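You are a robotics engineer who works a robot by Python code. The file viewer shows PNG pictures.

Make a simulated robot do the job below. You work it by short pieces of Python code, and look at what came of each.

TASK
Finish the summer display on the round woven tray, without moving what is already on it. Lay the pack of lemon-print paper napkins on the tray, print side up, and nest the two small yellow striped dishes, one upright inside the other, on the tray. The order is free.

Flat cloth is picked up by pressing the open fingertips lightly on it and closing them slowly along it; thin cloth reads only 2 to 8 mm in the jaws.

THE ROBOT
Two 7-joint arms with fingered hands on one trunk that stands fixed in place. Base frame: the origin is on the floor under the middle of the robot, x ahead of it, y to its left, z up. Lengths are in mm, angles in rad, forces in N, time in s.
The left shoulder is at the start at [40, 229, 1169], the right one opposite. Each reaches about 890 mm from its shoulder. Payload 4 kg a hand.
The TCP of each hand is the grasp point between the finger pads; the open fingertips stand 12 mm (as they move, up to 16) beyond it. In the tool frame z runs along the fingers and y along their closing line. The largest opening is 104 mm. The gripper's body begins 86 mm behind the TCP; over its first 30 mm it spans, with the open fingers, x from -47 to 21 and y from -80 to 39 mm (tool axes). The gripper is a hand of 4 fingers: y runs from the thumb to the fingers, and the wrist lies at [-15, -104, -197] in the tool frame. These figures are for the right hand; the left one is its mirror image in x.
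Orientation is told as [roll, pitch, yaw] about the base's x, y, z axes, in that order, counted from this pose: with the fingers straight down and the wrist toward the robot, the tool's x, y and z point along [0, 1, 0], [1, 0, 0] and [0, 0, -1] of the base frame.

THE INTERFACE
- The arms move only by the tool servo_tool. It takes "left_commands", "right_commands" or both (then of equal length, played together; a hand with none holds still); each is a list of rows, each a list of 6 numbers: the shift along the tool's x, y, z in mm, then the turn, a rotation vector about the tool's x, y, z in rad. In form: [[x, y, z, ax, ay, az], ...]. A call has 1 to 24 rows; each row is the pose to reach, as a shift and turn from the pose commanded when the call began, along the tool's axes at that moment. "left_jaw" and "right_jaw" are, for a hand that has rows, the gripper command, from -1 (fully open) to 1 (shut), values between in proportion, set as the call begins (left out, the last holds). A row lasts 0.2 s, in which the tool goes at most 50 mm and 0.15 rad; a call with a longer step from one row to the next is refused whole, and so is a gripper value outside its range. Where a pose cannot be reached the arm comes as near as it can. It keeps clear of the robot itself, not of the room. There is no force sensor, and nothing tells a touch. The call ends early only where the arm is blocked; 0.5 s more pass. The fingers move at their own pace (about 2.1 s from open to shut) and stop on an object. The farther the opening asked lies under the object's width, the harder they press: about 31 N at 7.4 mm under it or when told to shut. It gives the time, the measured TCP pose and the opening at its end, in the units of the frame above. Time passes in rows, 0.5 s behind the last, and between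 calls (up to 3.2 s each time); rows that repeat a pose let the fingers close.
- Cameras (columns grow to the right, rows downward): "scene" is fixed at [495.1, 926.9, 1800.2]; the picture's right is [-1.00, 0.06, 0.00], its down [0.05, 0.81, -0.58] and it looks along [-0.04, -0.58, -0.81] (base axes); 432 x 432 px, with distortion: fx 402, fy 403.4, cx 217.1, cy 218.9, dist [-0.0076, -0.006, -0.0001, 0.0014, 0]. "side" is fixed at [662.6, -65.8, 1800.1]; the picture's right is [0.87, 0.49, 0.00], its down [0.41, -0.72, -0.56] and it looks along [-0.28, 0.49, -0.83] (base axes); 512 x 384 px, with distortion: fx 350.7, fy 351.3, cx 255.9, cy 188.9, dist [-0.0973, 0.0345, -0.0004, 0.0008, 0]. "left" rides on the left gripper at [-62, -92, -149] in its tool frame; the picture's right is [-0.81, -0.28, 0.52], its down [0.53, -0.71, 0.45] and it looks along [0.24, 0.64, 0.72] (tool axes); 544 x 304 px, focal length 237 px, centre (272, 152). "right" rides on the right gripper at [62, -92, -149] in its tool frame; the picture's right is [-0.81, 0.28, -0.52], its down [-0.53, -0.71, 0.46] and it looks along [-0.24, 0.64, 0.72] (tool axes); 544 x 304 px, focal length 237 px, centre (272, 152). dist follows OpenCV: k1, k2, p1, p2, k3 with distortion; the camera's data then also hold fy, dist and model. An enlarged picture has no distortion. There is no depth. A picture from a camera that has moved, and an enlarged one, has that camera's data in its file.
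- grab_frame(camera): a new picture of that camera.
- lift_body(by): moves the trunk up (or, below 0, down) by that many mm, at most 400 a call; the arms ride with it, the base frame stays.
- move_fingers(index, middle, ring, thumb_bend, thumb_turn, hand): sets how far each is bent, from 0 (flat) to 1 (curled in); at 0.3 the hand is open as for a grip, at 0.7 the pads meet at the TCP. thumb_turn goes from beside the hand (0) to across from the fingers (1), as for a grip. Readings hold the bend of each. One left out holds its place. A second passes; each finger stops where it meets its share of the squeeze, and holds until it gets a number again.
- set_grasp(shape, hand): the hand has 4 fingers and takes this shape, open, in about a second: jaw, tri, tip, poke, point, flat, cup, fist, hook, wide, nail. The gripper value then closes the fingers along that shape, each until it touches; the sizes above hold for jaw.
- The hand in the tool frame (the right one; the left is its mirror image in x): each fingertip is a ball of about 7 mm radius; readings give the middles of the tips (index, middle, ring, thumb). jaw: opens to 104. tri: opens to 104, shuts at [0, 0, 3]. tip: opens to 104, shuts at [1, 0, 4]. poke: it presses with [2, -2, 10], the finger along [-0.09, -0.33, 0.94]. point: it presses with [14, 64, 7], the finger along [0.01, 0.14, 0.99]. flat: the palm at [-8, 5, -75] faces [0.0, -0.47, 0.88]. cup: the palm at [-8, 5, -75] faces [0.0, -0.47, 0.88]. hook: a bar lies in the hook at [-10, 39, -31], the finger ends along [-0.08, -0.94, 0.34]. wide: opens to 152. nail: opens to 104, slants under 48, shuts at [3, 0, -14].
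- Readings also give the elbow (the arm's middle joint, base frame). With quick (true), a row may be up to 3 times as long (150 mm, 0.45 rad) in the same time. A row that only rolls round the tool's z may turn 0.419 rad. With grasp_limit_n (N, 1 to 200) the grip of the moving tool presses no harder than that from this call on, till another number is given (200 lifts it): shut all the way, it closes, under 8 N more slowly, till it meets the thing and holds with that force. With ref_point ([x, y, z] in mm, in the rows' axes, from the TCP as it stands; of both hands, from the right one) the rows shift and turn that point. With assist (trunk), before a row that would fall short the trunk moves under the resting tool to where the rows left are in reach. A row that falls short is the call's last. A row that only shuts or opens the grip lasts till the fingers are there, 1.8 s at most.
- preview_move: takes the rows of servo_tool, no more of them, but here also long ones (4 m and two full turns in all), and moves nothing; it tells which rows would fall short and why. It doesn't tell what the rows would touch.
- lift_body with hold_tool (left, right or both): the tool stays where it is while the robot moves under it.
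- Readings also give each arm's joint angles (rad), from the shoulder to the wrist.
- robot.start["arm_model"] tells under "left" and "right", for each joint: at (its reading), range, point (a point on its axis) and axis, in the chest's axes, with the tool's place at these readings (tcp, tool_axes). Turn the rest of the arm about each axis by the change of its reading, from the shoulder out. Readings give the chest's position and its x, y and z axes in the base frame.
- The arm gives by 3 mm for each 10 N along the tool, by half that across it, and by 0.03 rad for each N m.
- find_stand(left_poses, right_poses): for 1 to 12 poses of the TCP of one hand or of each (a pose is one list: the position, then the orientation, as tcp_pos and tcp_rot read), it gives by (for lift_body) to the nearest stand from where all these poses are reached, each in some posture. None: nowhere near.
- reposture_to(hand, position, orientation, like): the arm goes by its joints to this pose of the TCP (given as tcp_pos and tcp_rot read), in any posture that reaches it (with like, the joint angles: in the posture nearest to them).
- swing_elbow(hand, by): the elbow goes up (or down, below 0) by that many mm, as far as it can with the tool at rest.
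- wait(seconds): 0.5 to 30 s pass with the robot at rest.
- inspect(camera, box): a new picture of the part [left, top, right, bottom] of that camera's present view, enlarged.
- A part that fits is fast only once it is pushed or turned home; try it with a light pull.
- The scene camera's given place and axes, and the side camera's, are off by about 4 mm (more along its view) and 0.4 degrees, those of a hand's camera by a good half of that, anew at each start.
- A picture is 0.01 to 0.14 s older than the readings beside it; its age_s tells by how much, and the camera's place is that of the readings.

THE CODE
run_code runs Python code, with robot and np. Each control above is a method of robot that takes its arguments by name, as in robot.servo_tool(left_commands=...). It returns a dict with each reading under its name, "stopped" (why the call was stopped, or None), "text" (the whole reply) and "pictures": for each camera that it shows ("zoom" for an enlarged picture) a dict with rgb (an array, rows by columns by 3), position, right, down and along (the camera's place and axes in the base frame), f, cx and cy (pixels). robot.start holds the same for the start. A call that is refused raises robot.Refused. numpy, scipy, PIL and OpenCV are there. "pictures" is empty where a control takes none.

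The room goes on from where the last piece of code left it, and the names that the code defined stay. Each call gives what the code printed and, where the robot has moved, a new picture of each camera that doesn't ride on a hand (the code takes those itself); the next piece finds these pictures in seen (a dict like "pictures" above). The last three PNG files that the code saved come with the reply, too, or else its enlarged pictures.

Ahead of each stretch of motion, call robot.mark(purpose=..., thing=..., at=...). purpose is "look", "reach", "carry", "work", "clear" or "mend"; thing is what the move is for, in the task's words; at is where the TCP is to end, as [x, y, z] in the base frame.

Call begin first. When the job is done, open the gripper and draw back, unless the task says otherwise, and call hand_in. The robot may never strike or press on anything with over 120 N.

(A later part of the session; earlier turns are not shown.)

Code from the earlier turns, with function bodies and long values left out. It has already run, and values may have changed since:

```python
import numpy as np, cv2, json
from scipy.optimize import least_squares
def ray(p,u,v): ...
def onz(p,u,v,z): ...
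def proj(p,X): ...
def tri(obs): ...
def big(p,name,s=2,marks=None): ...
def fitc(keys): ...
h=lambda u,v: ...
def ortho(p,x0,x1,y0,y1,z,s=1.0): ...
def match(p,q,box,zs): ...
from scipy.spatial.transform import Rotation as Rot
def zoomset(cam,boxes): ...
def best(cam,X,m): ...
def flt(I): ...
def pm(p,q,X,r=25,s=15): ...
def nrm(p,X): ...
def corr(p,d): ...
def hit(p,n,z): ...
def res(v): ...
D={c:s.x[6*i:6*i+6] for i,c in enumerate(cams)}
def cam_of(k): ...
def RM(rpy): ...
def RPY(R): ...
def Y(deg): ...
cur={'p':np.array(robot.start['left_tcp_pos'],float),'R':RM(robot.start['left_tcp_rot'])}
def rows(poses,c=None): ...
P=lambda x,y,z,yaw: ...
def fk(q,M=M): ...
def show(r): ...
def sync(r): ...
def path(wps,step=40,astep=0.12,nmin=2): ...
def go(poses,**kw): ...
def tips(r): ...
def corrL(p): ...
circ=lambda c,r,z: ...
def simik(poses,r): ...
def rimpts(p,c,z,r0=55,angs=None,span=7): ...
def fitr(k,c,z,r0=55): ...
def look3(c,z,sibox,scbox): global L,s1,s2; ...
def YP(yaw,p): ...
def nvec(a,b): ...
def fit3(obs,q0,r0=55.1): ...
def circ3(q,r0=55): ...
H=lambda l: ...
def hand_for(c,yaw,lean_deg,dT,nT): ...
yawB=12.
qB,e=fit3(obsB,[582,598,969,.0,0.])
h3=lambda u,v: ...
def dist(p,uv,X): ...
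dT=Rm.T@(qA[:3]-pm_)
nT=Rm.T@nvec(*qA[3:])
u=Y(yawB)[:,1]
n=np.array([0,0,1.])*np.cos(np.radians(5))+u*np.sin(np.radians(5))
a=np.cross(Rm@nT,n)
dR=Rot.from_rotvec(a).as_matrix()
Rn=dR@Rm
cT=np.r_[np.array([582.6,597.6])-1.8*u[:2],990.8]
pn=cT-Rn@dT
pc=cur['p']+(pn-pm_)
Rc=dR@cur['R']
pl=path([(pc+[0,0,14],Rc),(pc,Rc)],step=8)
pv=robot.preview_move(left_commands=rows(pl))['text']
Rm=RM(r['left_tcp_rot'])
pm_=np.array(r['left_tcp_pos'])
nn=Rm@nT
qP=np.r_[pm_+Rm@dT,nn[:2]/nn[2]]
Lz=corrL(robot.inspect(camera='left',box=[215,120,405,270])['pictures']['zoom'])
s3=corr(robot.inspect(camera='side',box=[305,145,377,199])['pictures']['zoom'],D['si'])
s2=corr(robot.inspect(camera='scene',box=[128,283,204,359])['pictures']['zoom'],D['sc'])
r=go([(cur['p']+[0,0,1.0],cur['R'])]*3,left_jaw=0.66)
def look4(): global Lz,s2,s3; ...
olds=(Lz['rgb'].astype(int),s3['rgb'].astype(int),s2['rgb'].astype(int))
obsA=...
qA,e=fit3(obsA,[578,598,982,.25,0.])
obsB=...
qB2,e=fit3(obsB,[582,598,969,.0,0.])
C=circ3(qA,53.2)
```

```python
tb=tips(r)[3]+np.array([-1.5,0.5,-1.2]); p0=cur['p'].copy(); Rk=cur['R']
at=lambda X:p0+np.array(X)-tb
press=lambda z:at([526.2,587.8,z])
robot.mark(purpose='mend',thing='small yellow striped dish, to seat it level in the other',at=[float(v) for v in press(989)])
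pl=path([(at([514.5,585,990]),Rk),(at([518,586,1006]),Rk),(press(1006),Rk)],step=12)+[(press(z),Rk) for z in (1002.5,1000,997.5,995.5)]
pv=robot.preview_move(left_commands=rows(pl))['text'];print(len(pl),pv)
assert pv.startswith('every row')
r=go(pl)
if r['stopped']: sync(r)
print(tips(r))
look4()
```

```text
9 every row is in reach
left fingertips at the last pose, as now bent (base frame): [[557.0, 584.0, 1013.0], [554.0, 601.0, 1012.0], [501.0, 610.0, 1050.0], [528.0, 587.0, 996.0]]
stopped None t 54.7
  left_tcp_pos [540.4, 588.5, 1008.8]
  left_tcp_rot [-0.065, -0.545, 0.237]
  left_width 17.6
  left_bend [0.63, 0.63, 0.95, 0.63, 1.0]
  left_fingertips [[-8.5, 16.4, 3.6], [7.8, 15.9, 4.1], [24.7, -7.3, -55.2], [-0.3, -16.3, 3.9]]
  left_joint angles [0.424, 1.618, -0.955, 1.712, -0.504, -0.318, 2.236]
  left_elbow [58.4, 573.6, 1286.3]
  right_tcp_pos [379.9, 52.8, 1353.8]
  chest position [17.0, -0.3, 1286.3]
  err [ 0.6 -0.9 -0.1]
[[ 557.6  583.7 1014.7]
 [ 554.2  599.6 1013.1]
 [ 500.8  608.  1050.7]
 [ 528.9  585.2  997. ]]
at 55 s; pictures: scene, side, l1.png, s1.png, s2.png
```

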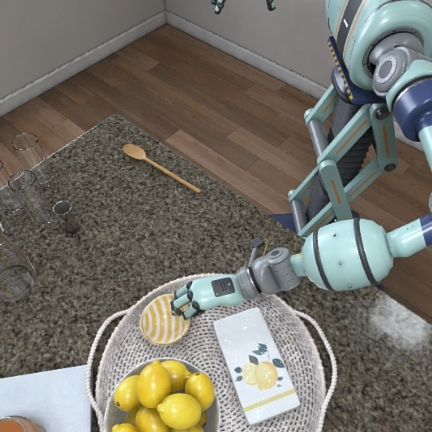

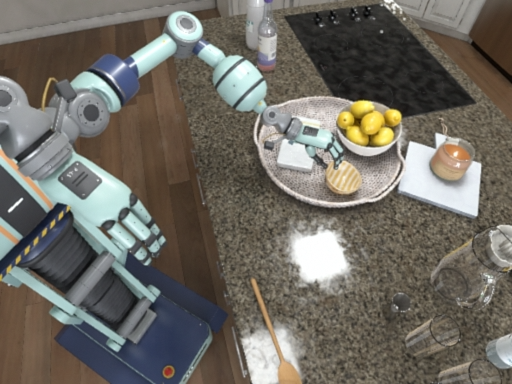

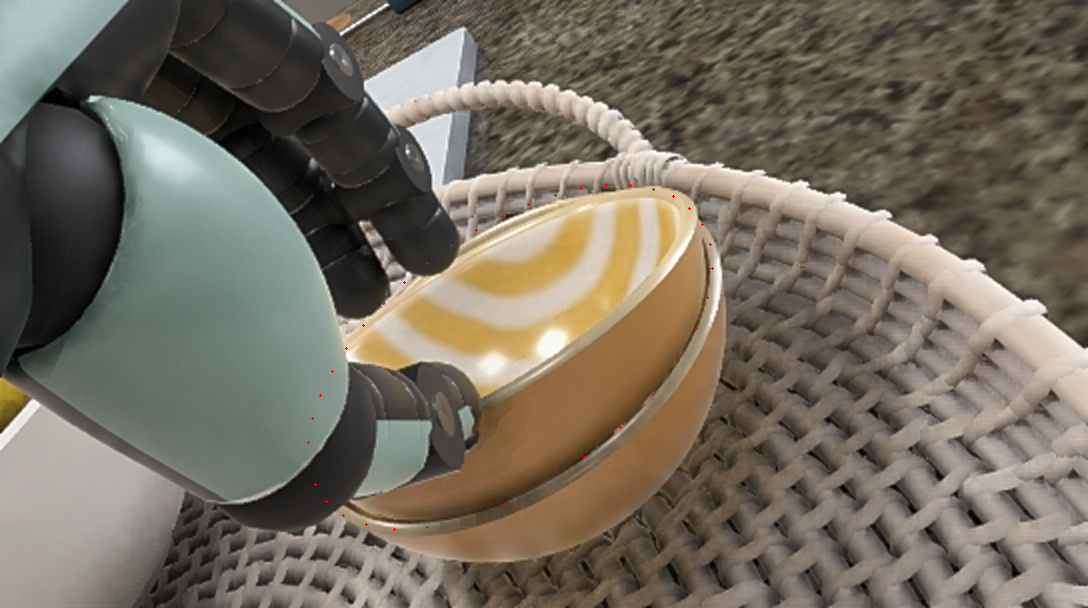

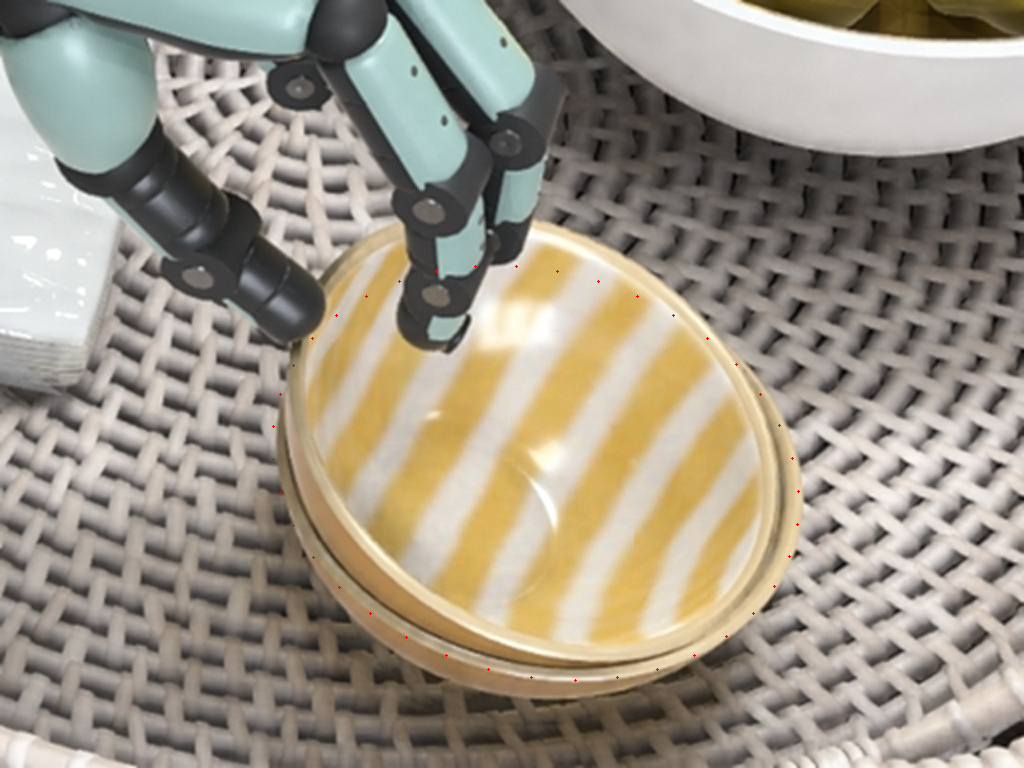

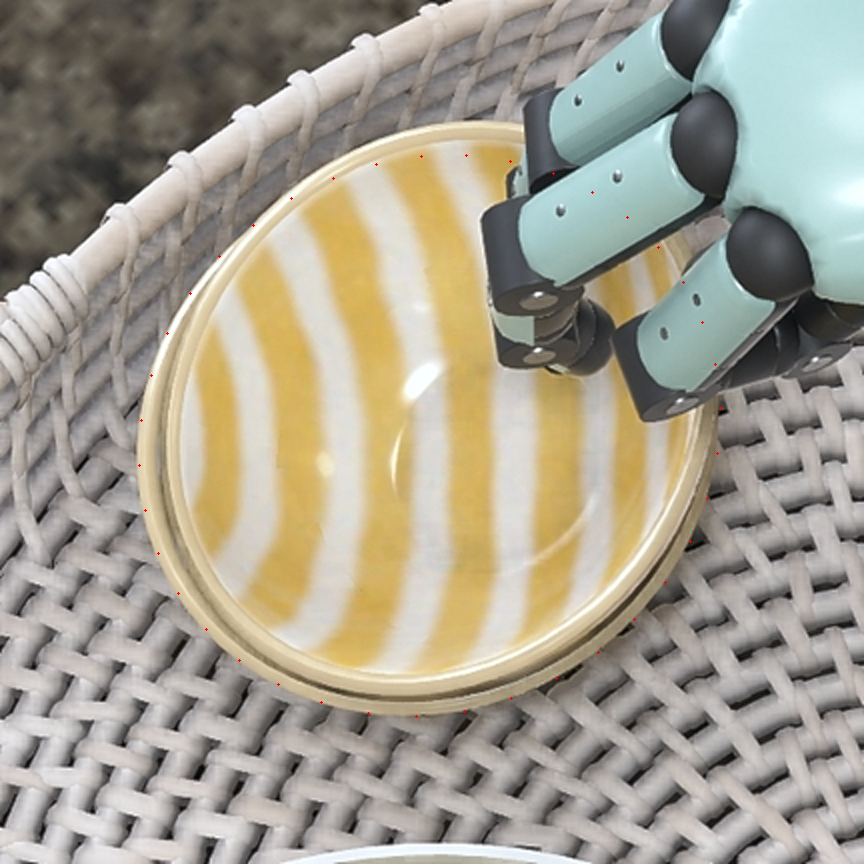

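```python
look4()
sL=[h(*q) for q in [(481,405),(476,385),(463,372),(480,430),(472,446)]]
sS=[h(*q) for q in [(326,305),(322,322),(308,337),(290,343),(270,339),(320,287)]]
for rad in (7,8,9):
    s_=least_squares(lambda X:[dist(Lz,q,X)-rad for q in sL]+[dist(s3,q,X)-rad for q in sS],[526,587,996])
    print(rad,s_.x,np.abs(s_.fun).max())
obsA=[(Lz,H([(480,400),(520,381),(560,358),(610,322),(660,275)]))]
rimL=H([(500,392),(545,364),(600,325),(650,277),(680,238)])
for q in rimL:
    o,d=ray(Lz,*q); t=np.arange(100,330,.2); X=o+np.outer(t,d); rr=np.hypot(*(X[:,:2]-qA[:2]).T); i=np.argmax(rr<52); print(X[i])
s4=corr(robot.inspect(camera='side',box=[315,158,347,182])['pictures']['zoom'],D['si'])
big(s4,'s1.png',2,proj(s4,tips(r)))
Lq=corrL(robot.inspect(camera='left',box=[260,185,330,235])['pictures']['zoom'])
big(Lq,'l1.png',2,proj(Lq,tips(r)))
```

```text
7 [526.3 586.5 996.4] 2.200501098899908
8 [525.  586.6 997.4] 1.712241912211537
9 [523.8 586.7 998.4] 1.8863711974344755
[531.9 577.3 990.6]
[536.4 568.8 989.9]
[544.7 559.  987.9]
[557.9 550.  985.1]
[575.7 545.3 979.7]
at 55 s; pictures: s2.png, s1.png, l1.png
```

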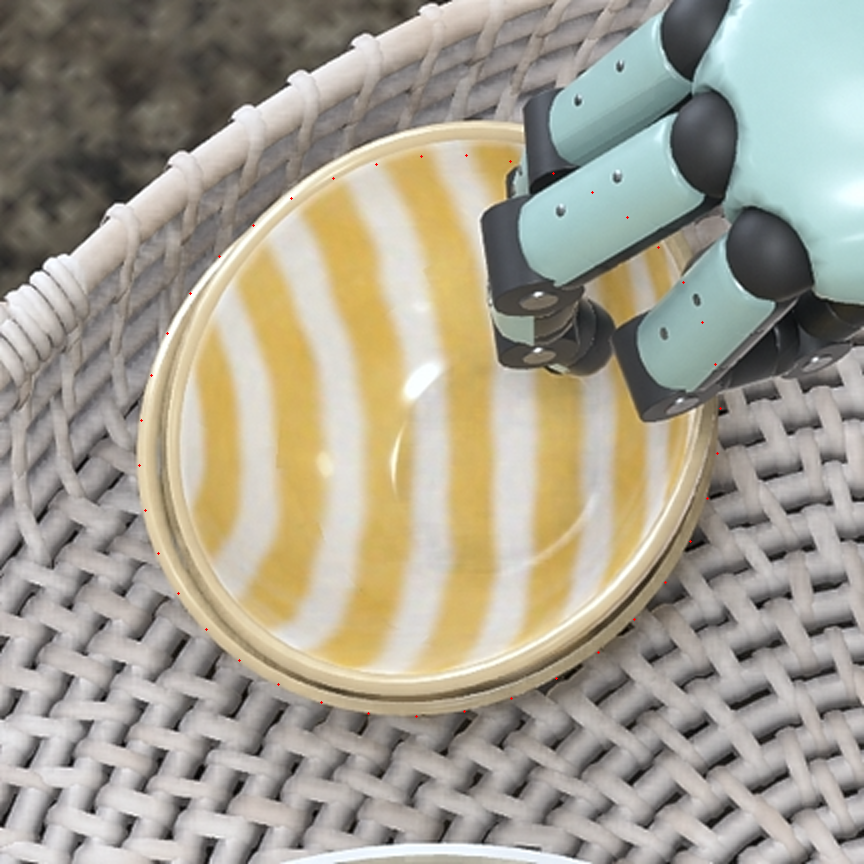

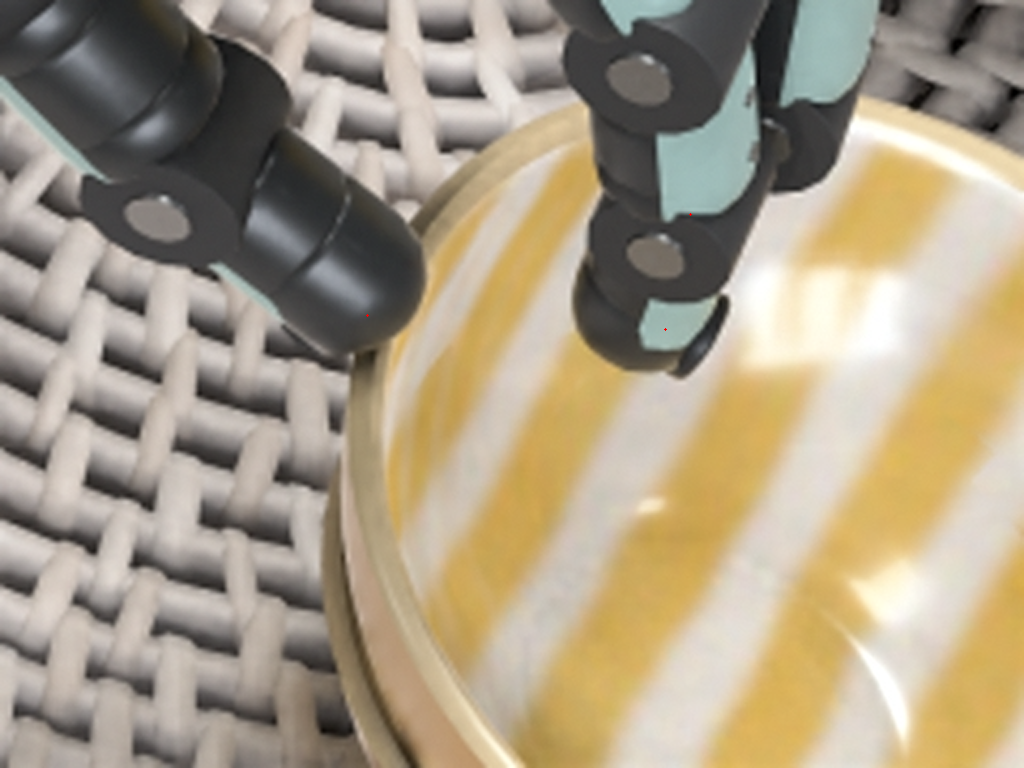

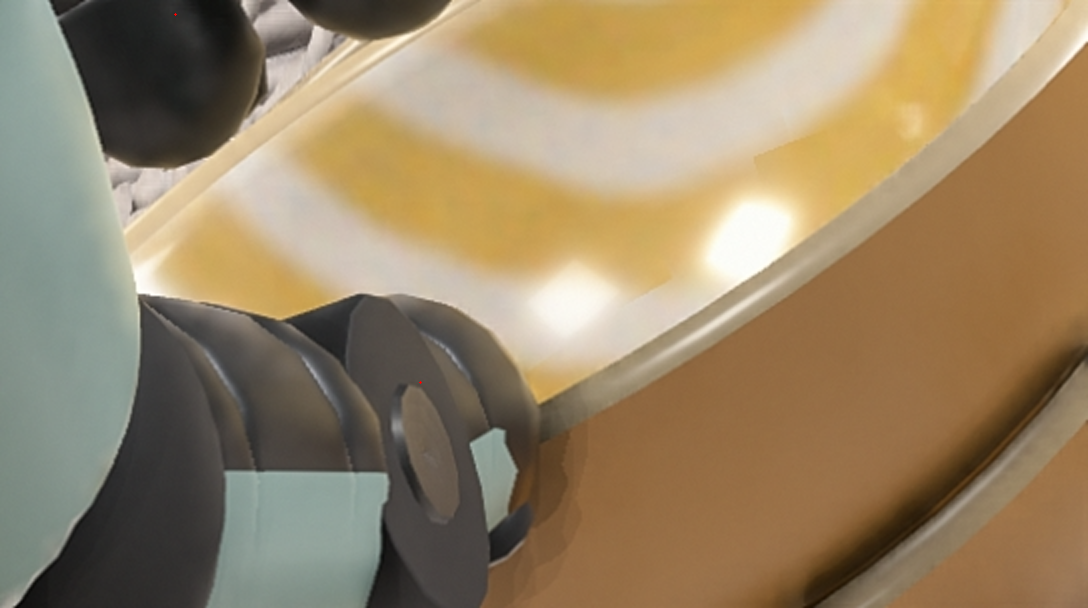

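```python
obsA=[(Lz,H([(520,222),(580,198),(640,186),(675,189),(697,210)])),
(s3,H([(560,228),(620,260),(680,305),(732,360),(767,430),(776,500),(761,570),(720,620),(660,651),(600,660),(530,653),(450,621),(370,557),(315,476),(291,400),(330,268),(385,228)])),
(s2,H([(166,430),(180,350),(220,275),(280,206),(350,154),(420,127),(490,121),(173,520),(204,595),(270,662),(350,693),(430,695),(520,670),(600,623),(660,560),(700,485)]))]
qA,e=fit3(obsA,[580,597,980,.25,0.05]);print('A',qA[:3],np.degrees(np.arctan(qA[3:])),e)
# add the near rim's centre line as the hand camera sees it
cl=[(Lq,*h(*q)) for q in [(560,413),(700,335),(850,232),(1000,98)]]
C0=circ3(qA,53.2)
n=nvec(*qA[3:]);e1=np.cross(n,[0,1,0]);e1/=np.linalg.norm(e1);e2=np.cross(n,e1)
t=np.linspace(0,2*np.pi,1500); C=qA[:3]+53.2*(np.outer(np.cos(t),e1)+np.outer(np.sin(t),e2)); C=C[C[:,1]<qA[1]]
for p,u_,v_ in cl:
    o,d=ray(p,u_,v_); k=np.linalg.norm(np.cross(C-o,d),axis=1).argmin(); print(C[k],o+d*((C[k]-o)@d)-C[k])
print('highest',C[C[:,2].argmax()])
```

```text
A [580.  597.3 979.6] [14.9  3.2] 1.9628479310198446
[531.7 579.8 993.5] [-1.7 -0.6 -2.6]
[535.7 571.1 992.9] [-1.8 -0.7 -2.9]
[541.9 562.2 991.7] [-1.7 -0.9 -2.9]
[551.9 553.3 989.6] [-1.3 -1.1 -2.5]
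highest [529.8 586.7 993.6]
at 55 s; pictures: none, as the robot has not moved
```

```python
err=np.array(r['left_tcp_pos'])-cur['p']
yawB=13.; u=Y(yawB)[:,1]
R1=YP(yawB,11); T1=np.array([529.4,587.0,987.5])
pl=path([(np.array([533,587,1008])-err,YP(yawB,26)),(np.array([528,586.7,996])-err,YP(yawB,13)),(T1-err,R1)],step=14,astep=0.08)
pv=robot.preview_move(left_commands=rows(pl))['text'];print(len(pl),pv)
assert pv.startswith('every row')
robot.mark(purpose='mend',thing='small yellow striped dish, to seat it level in the other',at=[float(v) for v in T1])
r=go(pl,left_jaw=0.56)
if r['stopped']: sync(r)
print(tips(r))
look4()
```

```text
6 every row is in reach
left fingertips at the last pose, as now bent (base frame): [[548.0, 583.0, 986.0], [544.0, 600.0, 986.0], [507.0, 609.0, 1039.0], [515.0, 585.0, 980.0]]
stopped None t 56.2
  left_tcp_pos [529.0, 587.9, 985.9]
  left_tcp_rot [-0.004, -0.193, 0.222]
  left_width 22.2
  left_bend [0.61, 0.61, 0.95, 0.61, 1.0]
  left_fingertips [[-9.2, 17.8, 4.1], [7.2, 18.1, 3.3], [24.7, -7.3, -55.2], [-0.3, -19.4, 2.4]]
  left_joint angles [0.487, 1.541, -0.819, 1.644, 0.983, -0.473, 0.707]
  left_elbow [75.4, 575.3, 1267.8]
  right_tcp_pos [381.2, 52.8, 1353.2]
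  chest position [17.8, -1.4, 1286.3]
  err [ 0.2  0.  -1.7]
[[ 548.8  582.9  985.3]
 [ 545.4  599.   986.1]
 [ 506.2  608.3 1038.6]
 [ 510.9  583.5  979.8]]
at 56 s; pictures: scene, side, l1.png, s1.png, s2.png
```

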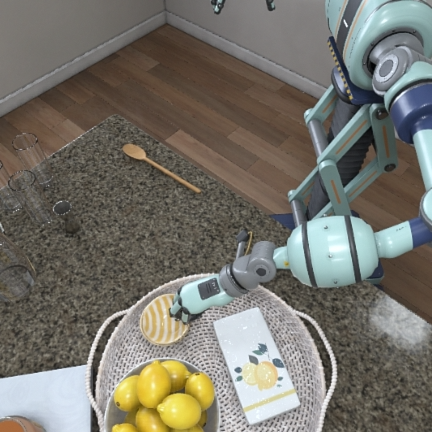

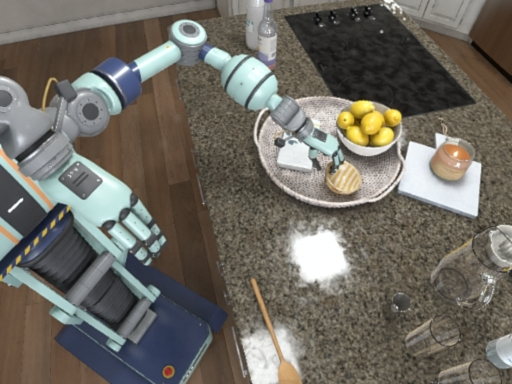

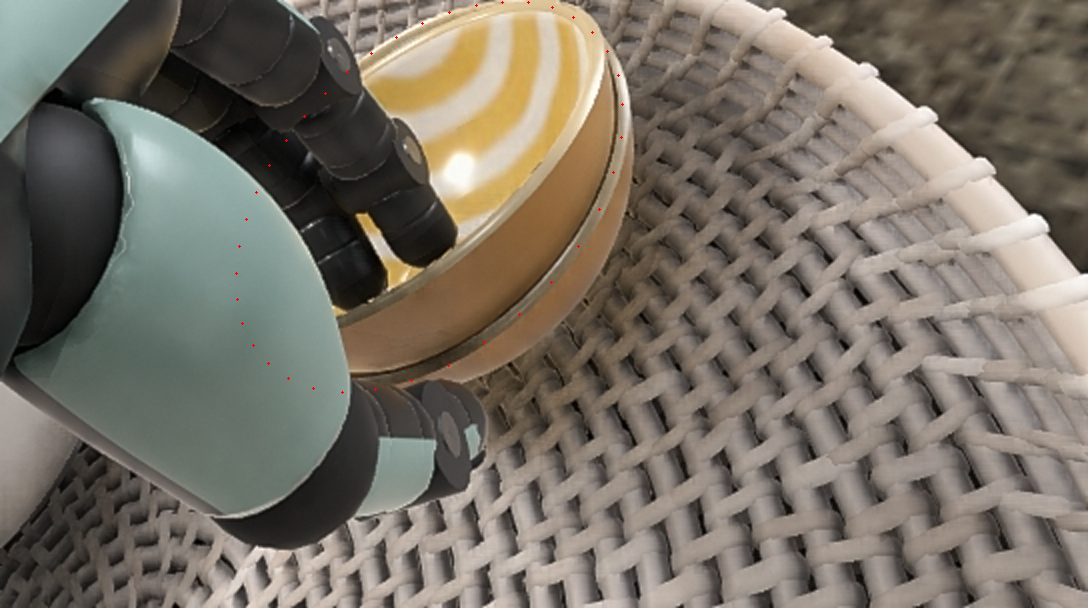

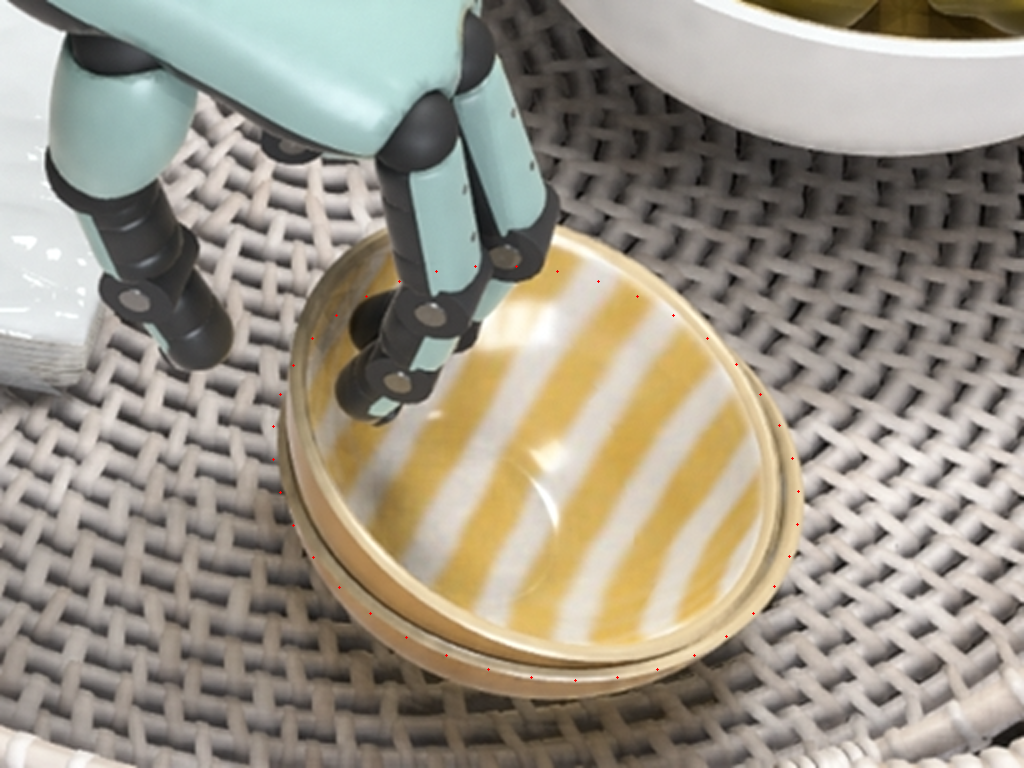

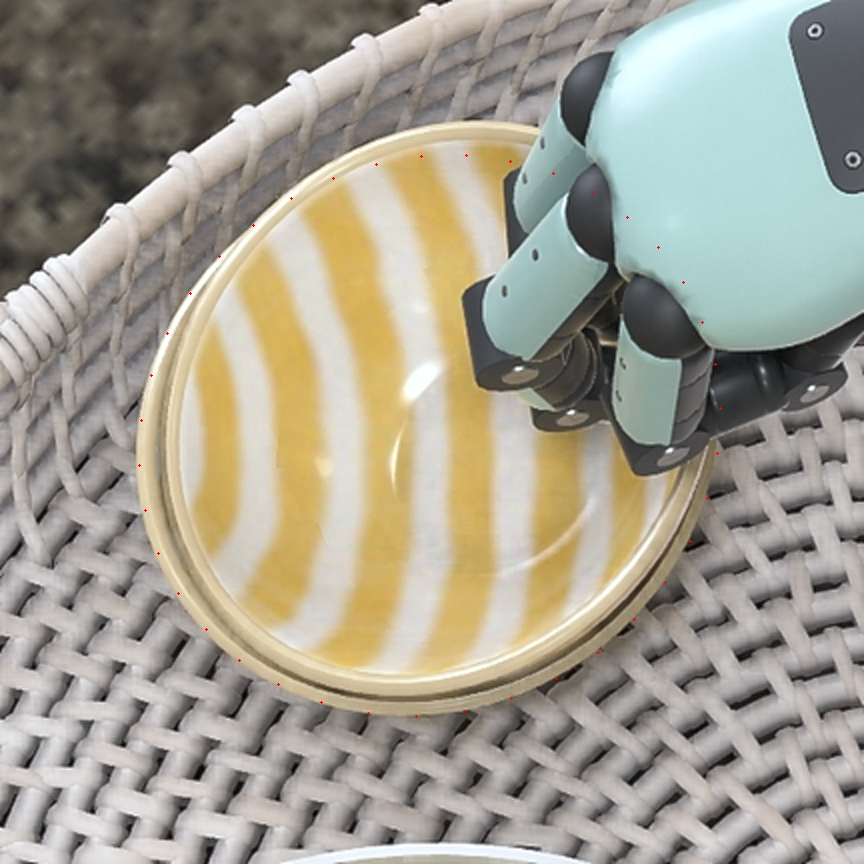

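```python
for q in H([(350,319),(395,294),(450,259),(500,218)]):
    o,d=ray(Lz,*q); t=np.arange(100,330,.2); X=o+np.outer(t,d); rr=np.hypot(*(X[:,:2]-qA[:2]).T); i=np.argmax(rr<51.8); print(X[i])
pc=cur['p']+1.5*u+[0,0,0.8]
r=go([(pc,R1)]*6,left_jaw=1,grasp_limit_n=30)
print(tips(r))
look4()
```

```text
[528.4 595.5 992.4]
[529.8 585.1 993. ]
[533.9 573.9 991.8]
[540.4 564.  990. ]
stopped None t 57.8
  left_tcp_pos [530.8, 589.1, 987.7]
  left_tcp_rot [-0.004, -0.195, 0.222]
  left_width 0.0
  left_bend [0.7, 0.71, 0.97, 0.69, 1.0]
  left_fingertips [[-7.7, 2.9, 4.1], [9.6, 4.3, 3.1], [25.0, -7.6, -59.7], [0.4, -7.8, 2.8]]
  left_joint angles [0.492, 1.536, -0.817, 1.637, 0.988, -0.476, 0.696]
  left_elbow [74.1, 571.0, 1264.8]
  right_tcp_pos [381.3, 52.6, 1353.2]
  chest position [17.9, -1.6, 1286.3]
  err [ 0.5  0.9 -0.7]
[[ 536.   582.4  984.3]
 [ 533.4  599.5  985.5]
 [ 506.7  609.5 1044.7]
 [ 523.8  587.9  983.4]]
at 58 s; pictures: scene, side, l1.png, s1.png, s2.png
```

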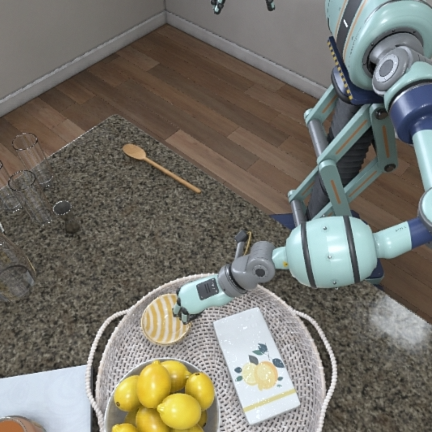

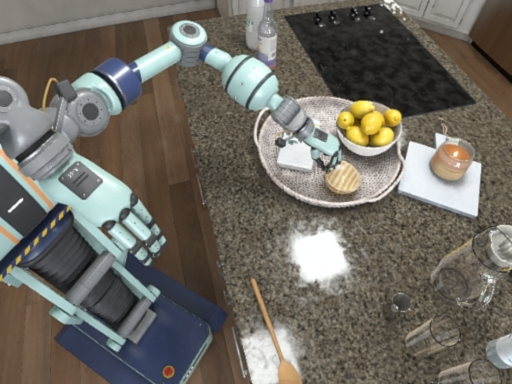

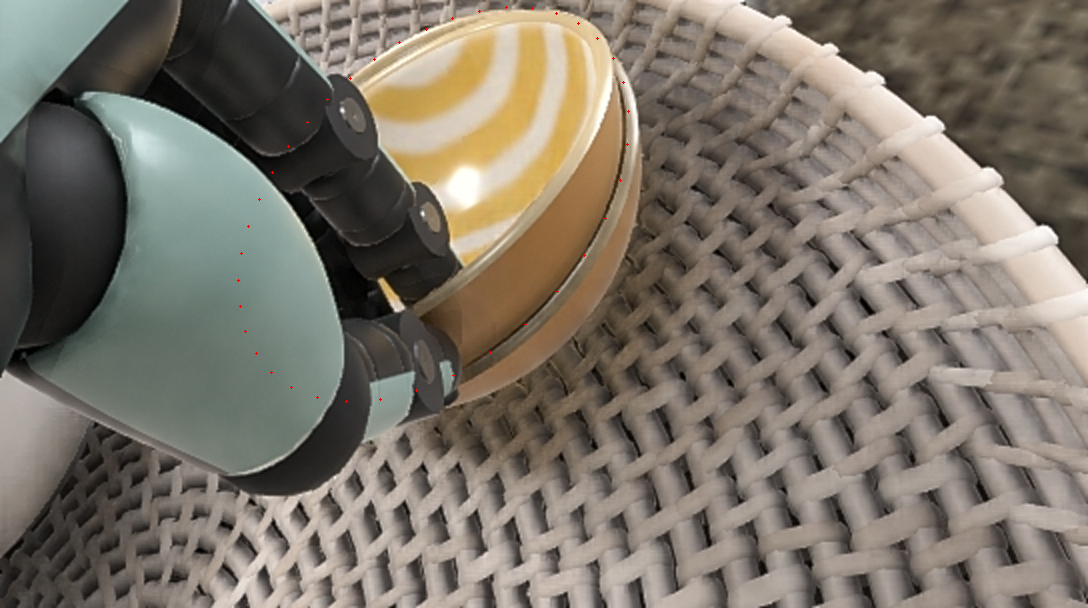

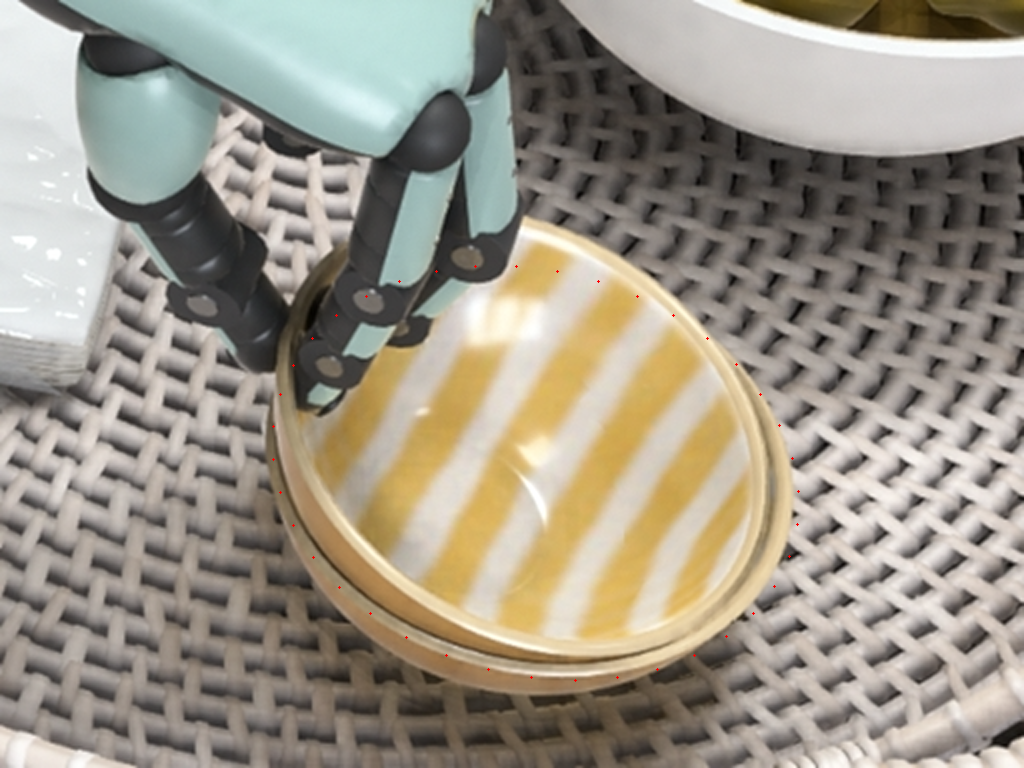

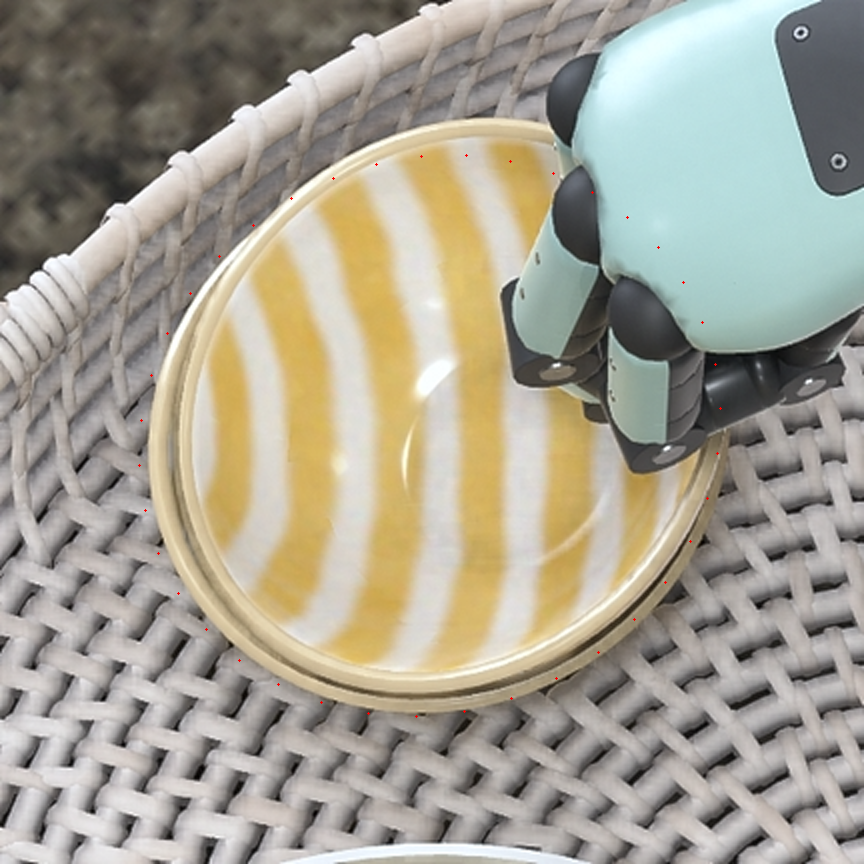

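```python
piv=cur['p']+np.array([-3,-0.5,3.0]); loc=cur['R'].T@(cur['p']-piv)
pl=[]
for f_ in (0.1,0.28,0.5,0.72,0.9,1.0):
    Rf=YP(yawB,11+21*f_); pl.append((piv+Rf@loc+[0,0,1.0*min(1,2*f_)],Rf))
pv=robot.preview_move(left_commands=rows(pl))['text'];print(len(pl),pv)
assert pv.startswith('every row')
r=go(pl)
if r['stopped']: sync(r)
print(tips(r))
look4()
```

```text
6 every row is in reach
left fingertips at the last pose, as now bent (base frame): [[538.0, 582.0, 988.0], [535.0, 599.0, 990.0], [490.0, 605.0, 1036.0], [526.0, 588.0, 984.0]]
stopped None t 60.1
  left_tcp_pos [532.0, 589.0, 989.0]
  left_tcp_rot [0.003, -0.554, 0.229]
  left_width 0.0
  left_bend [0.7, 0.7, 1.0, 0.68, 1.0]
  left_fingertips [[-11.0, 3.0, 3.3], [10.0, 6.2, 4.4], [24.7, -4.4, -65.6], [0.3, -7.8, 1.6]]
  left_joint angles [0.265, 1.607, -0.852, 1.74, -0.532, -0.417, 2.218]
  left_elbow [64.0, 576.5, 1284.2]
  right_tcp_pos [381.3, 53.0, 1353.2]
  chest position [17.8, -1.2, 1286.3]
  err [ 0.9  0.6 -1.7]
[[ 538.7  579.3  987.7]
 [ 537.1  600.5  988.5]
 [ 489.1  604.2 1042.5]
 [ 526.3  588.   983.5]]
at 60 s; pictures: scene, side, l1.png, s1.png, s2.png
```

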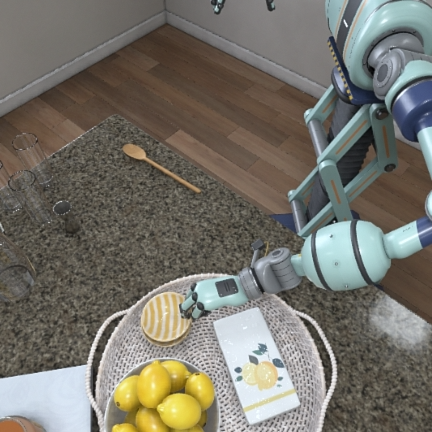

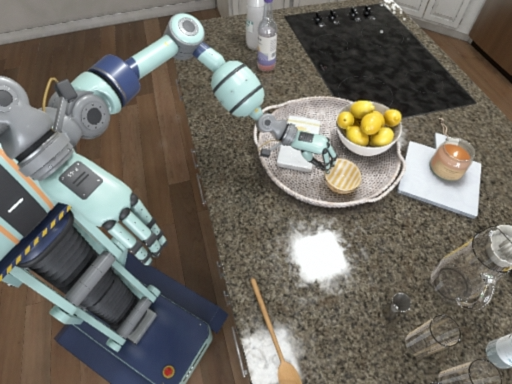

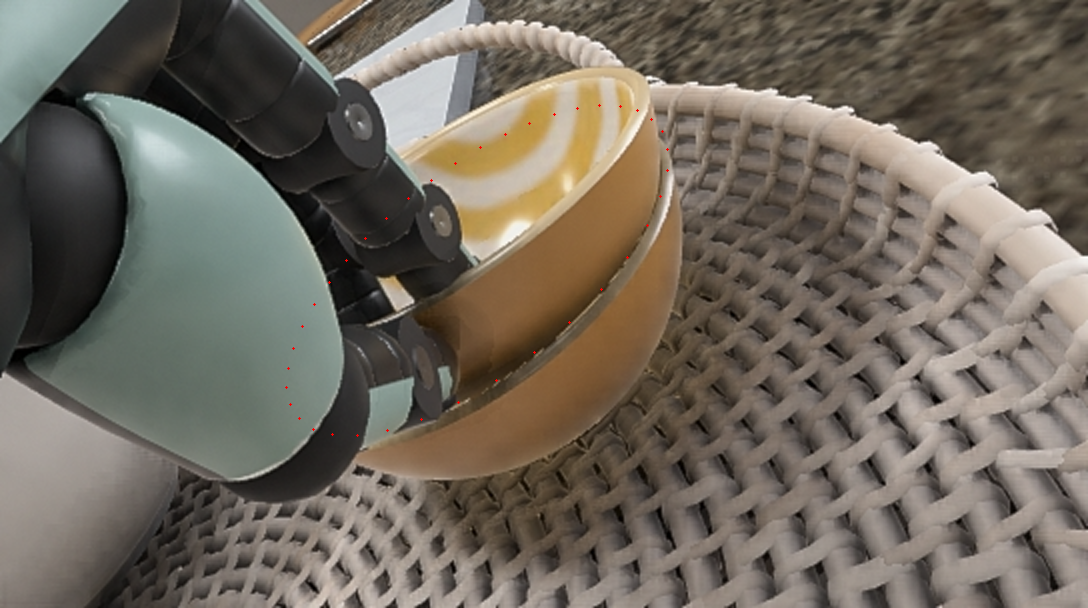

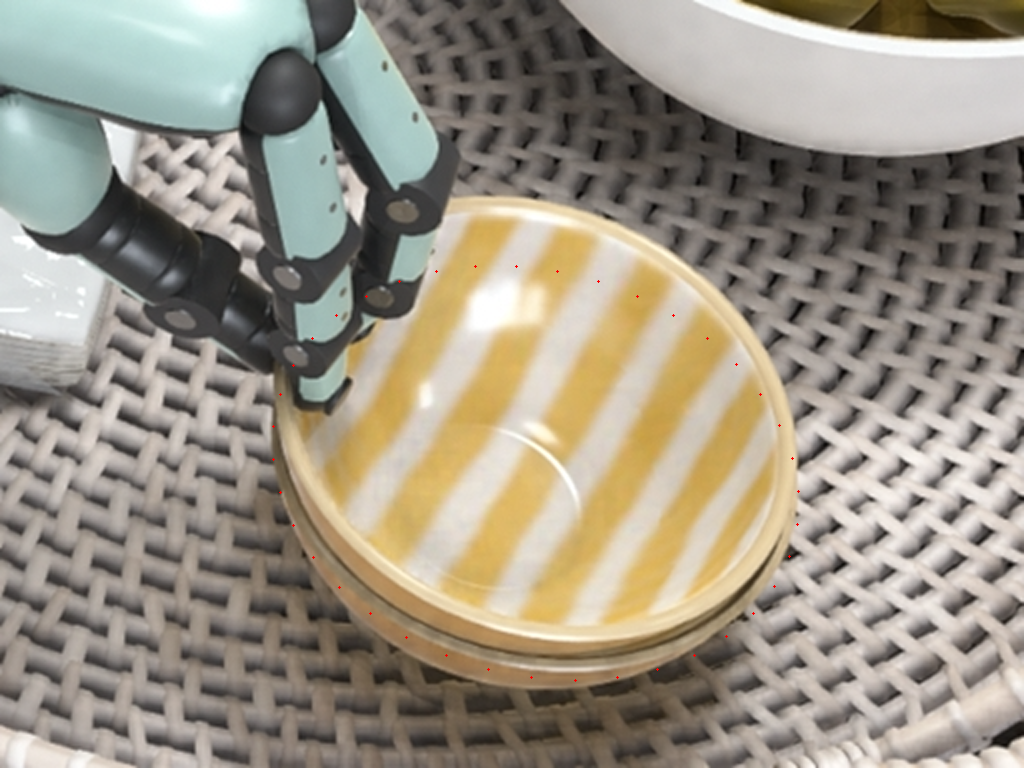

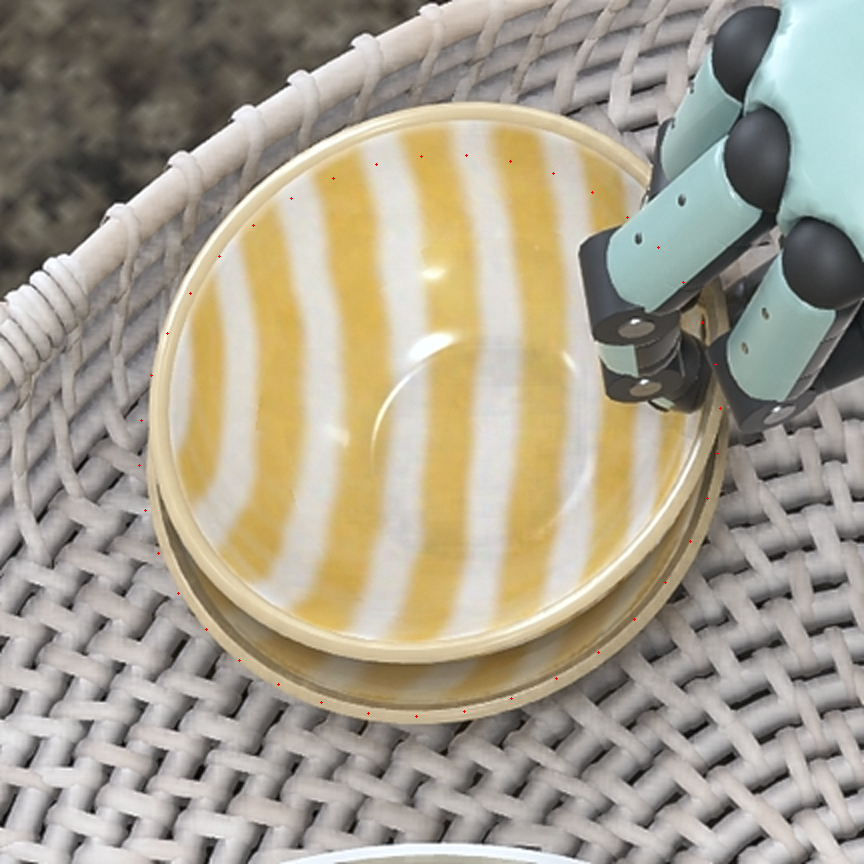

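```python
look4()
obsA=[(Lz,H([(410,148),(470,110),(540,80),(600,67),(635,70),(650,88)])),
(s3,H([(490,196),(560,203),(630,229),(700,277),(755,340),(790,415),(796,480),(778,545),(735,597),(670,630),(590,642),(510,630),(430,597),(360,545),(305,480),(277,410)])),
(s2,H([(150,410),(165,320),(205,245),(270,173),(350,125),(430,103),(500,103),(570,123),(635,162),(160,485),(200,570),(270,632),(350,659),(430,662),(520,640),(600,593),(665,527),(712,445)]))]
qA,e=fit3(obsA,[580,597,988,.1,0.0]);print('A',qA[:3],np.degrees(np.arctan(qA[3:])),e)
obsB=[(Lz,H([(672,180),(667,150)])),
(s3,H([(785,550),(760,592),(710,636),(640,665),(570,673),(480,659),(400,622),(335,569),(290,505),(272,440)])),
(s2,H([(150,500),(178,585),(235,657),(315,705),(420,724),(520,708),(610,662),(680,590),(722,495)]))]
qB2,e=fit3(obsB,[580,600,969,.0,0.]);print('B',qB2[:3],np.degrees(np.arctan(qB2[3:])),e)
Lq=corrL(robot.inspect(camera='left',box=[280,185,370,240])['pictures']['zoom'])
big(Lq,'l1.png',2,np.vstack([proj(Lq,circ3(qA,53.2)),proj(Lq,circ3(qB2,53.2)),proj(Lq,tips(r))]))
s4=corr(robot.inspect(camera='side',box=[312,160,344,184])['pictures']['zoom'],D['si'])
big(s4,'s1.png',2,np.vstack([proj(s4,circ3(qA,53.2)),proj(s4,circ3(qB2,53.2))]))
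big(s2,'s2.png',2,np.vstack([proj(s2,circ3(qA)),proj(s2,circ3(qB2))]))
```

```text
A [579.7 595.  988.2] [ 8.4 -0.4] 2.6184004582071605
B [580.8 599.1 969.3] [1.9 1.7] 2.986660493589002
at 60 s; pictures: l1.png, s1.png, s2.png
```

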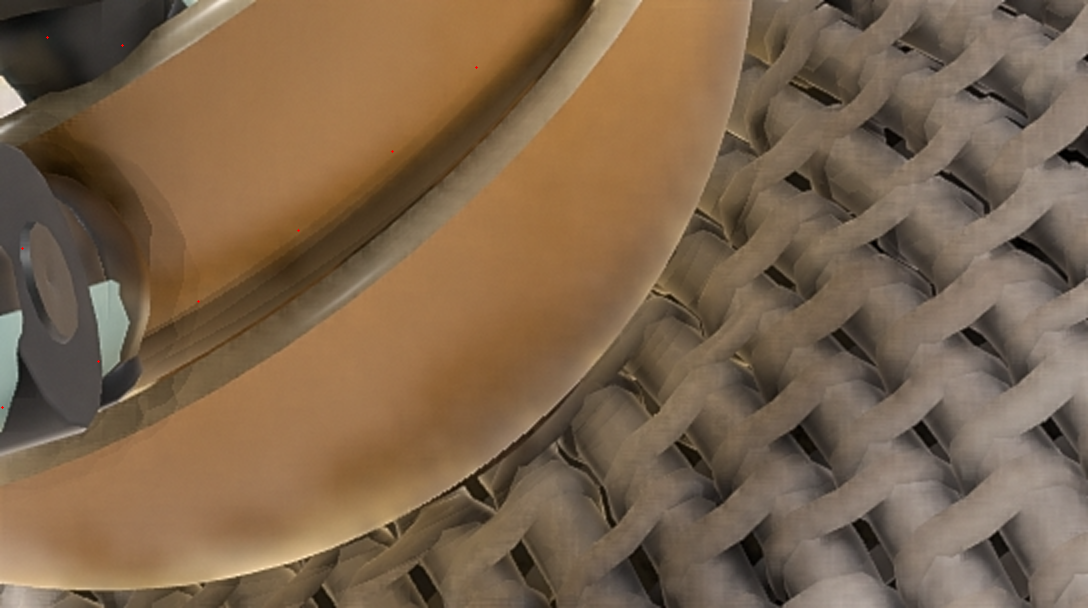

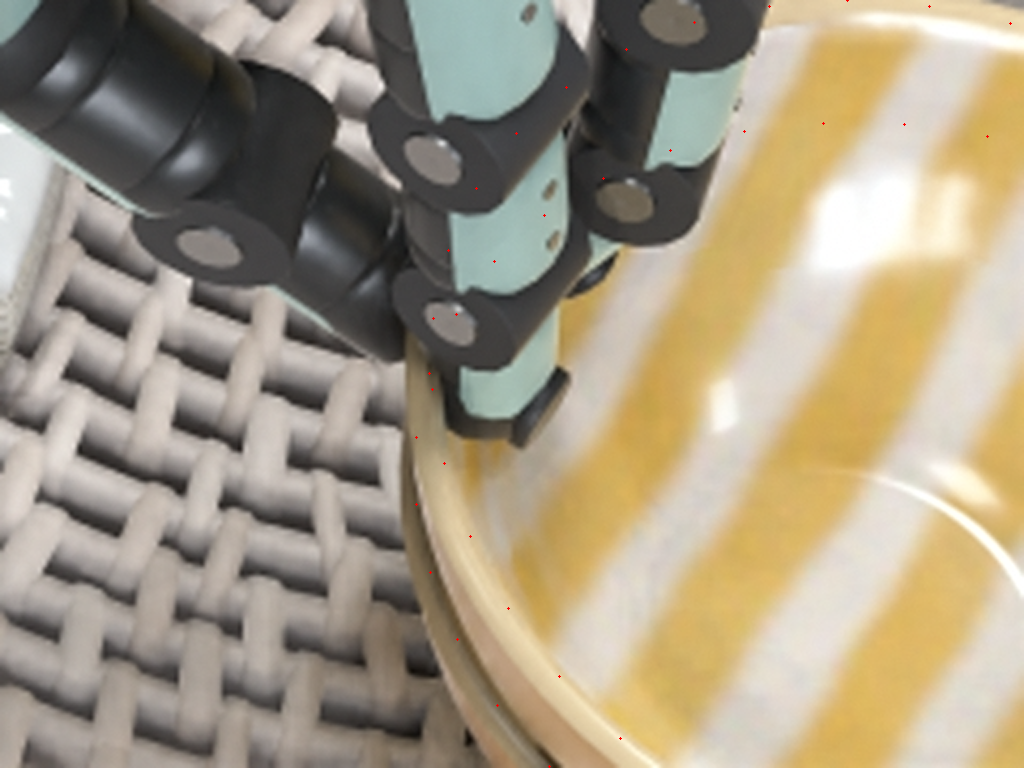

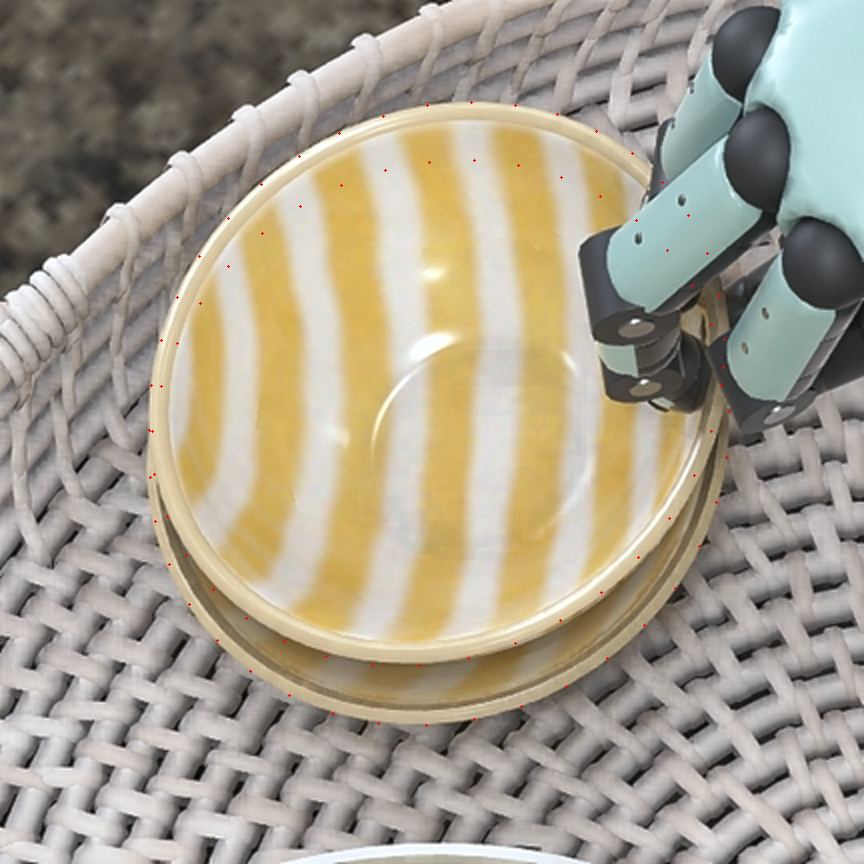

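```python
def rimres(p,pts,q,mode='edge',r0=55.1):
    n=nvec(*q[3:]);e1=np.cross(n,[0,1,0]);e1/=np.linalg.norm(e1);e2=np.cross(n,e1)
    t=np.linspace(0,2*np.pi,1440); C=q[:3]+(r0-1.8)*(np.outer(np.cos(t),e1)+np.outer(np.sin(t),e2)); out=[]
    for u_,v_ in pts:
        o,d=ray(p,u_,v_); ds=np.linalg.norm(np.cross(C-o,d),axis=1).min()
        X=o+d*((q[:3]-o)@n)/(d@n); sg=np.sign(np.linalg.norm(X-q[:3])-(r0-1.8))
        out.append(sg*ds-(1.8 if mode=='edge' else 0))
    return out
def joint(oA,oB,qa0):
    # oA,oB: lists of (camera name, picture, points, mode); each camera may shift a little
    def f(v):
        qa=v[:5]; qb=np.r_[v[5:7],969.2,0,0]; sh={'L':v[7:10],'si':v[10:13],'sc':v[13:16]}; out=[]
        for obs_,q in ((oA,qa),(oB,qb)):
            for c,p,pts,m in obs_: out+=rimres(corr(p,np.r_[sh[c],0,0,0]),pts,q,m)
        return np.r_[np.array(out)/.4,v[7:10]/3,v[10:16]/1.5]
    s=least_squares(f,np.r_[qa0,580,599,np.zeros(9)],loss='soft_l1',x_scale=[1,1,1,.02,.02]+[1]*11)
    print('A',s.x[:3],'tilt',np.degrees(np.arctan(s.x[3:5])),'B',s.x[5:7],'shifts',s.x[7:],'res',np.abs(s.fun[:-9]).mean()*.4)
    return s.x
oA=[('L',)+obsA[0]+('edge',),('si',)+obsA[1]+('edge',),('sc',)+obsA[2]+('edge',),('L',Lz,H([(420,309),(470,279),(530,237),(580,193),(620,143)]),'mid')]
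oB=[('L',)+obsB[0]+('edge',),('si',)+obsB[1]+('edge',),('sc',)+obsB[2]+('edge',),('L',Lz,H([(470,405),(520,373),(580,322),(630,264),(660,210)]),'mid')]
v=joint(oA,oB,qA)
```

```text
A [579.6 594.6 987.7] tilt [ 6.3 -0.4] B [581.  599.5] shifts [ 1.1  1.5  1.8 -0.4 -1.3  0.3  0.1  0.7  1.7] res 0.301818704606155
at 60 s; pictures: none, as the robot has not moved
```

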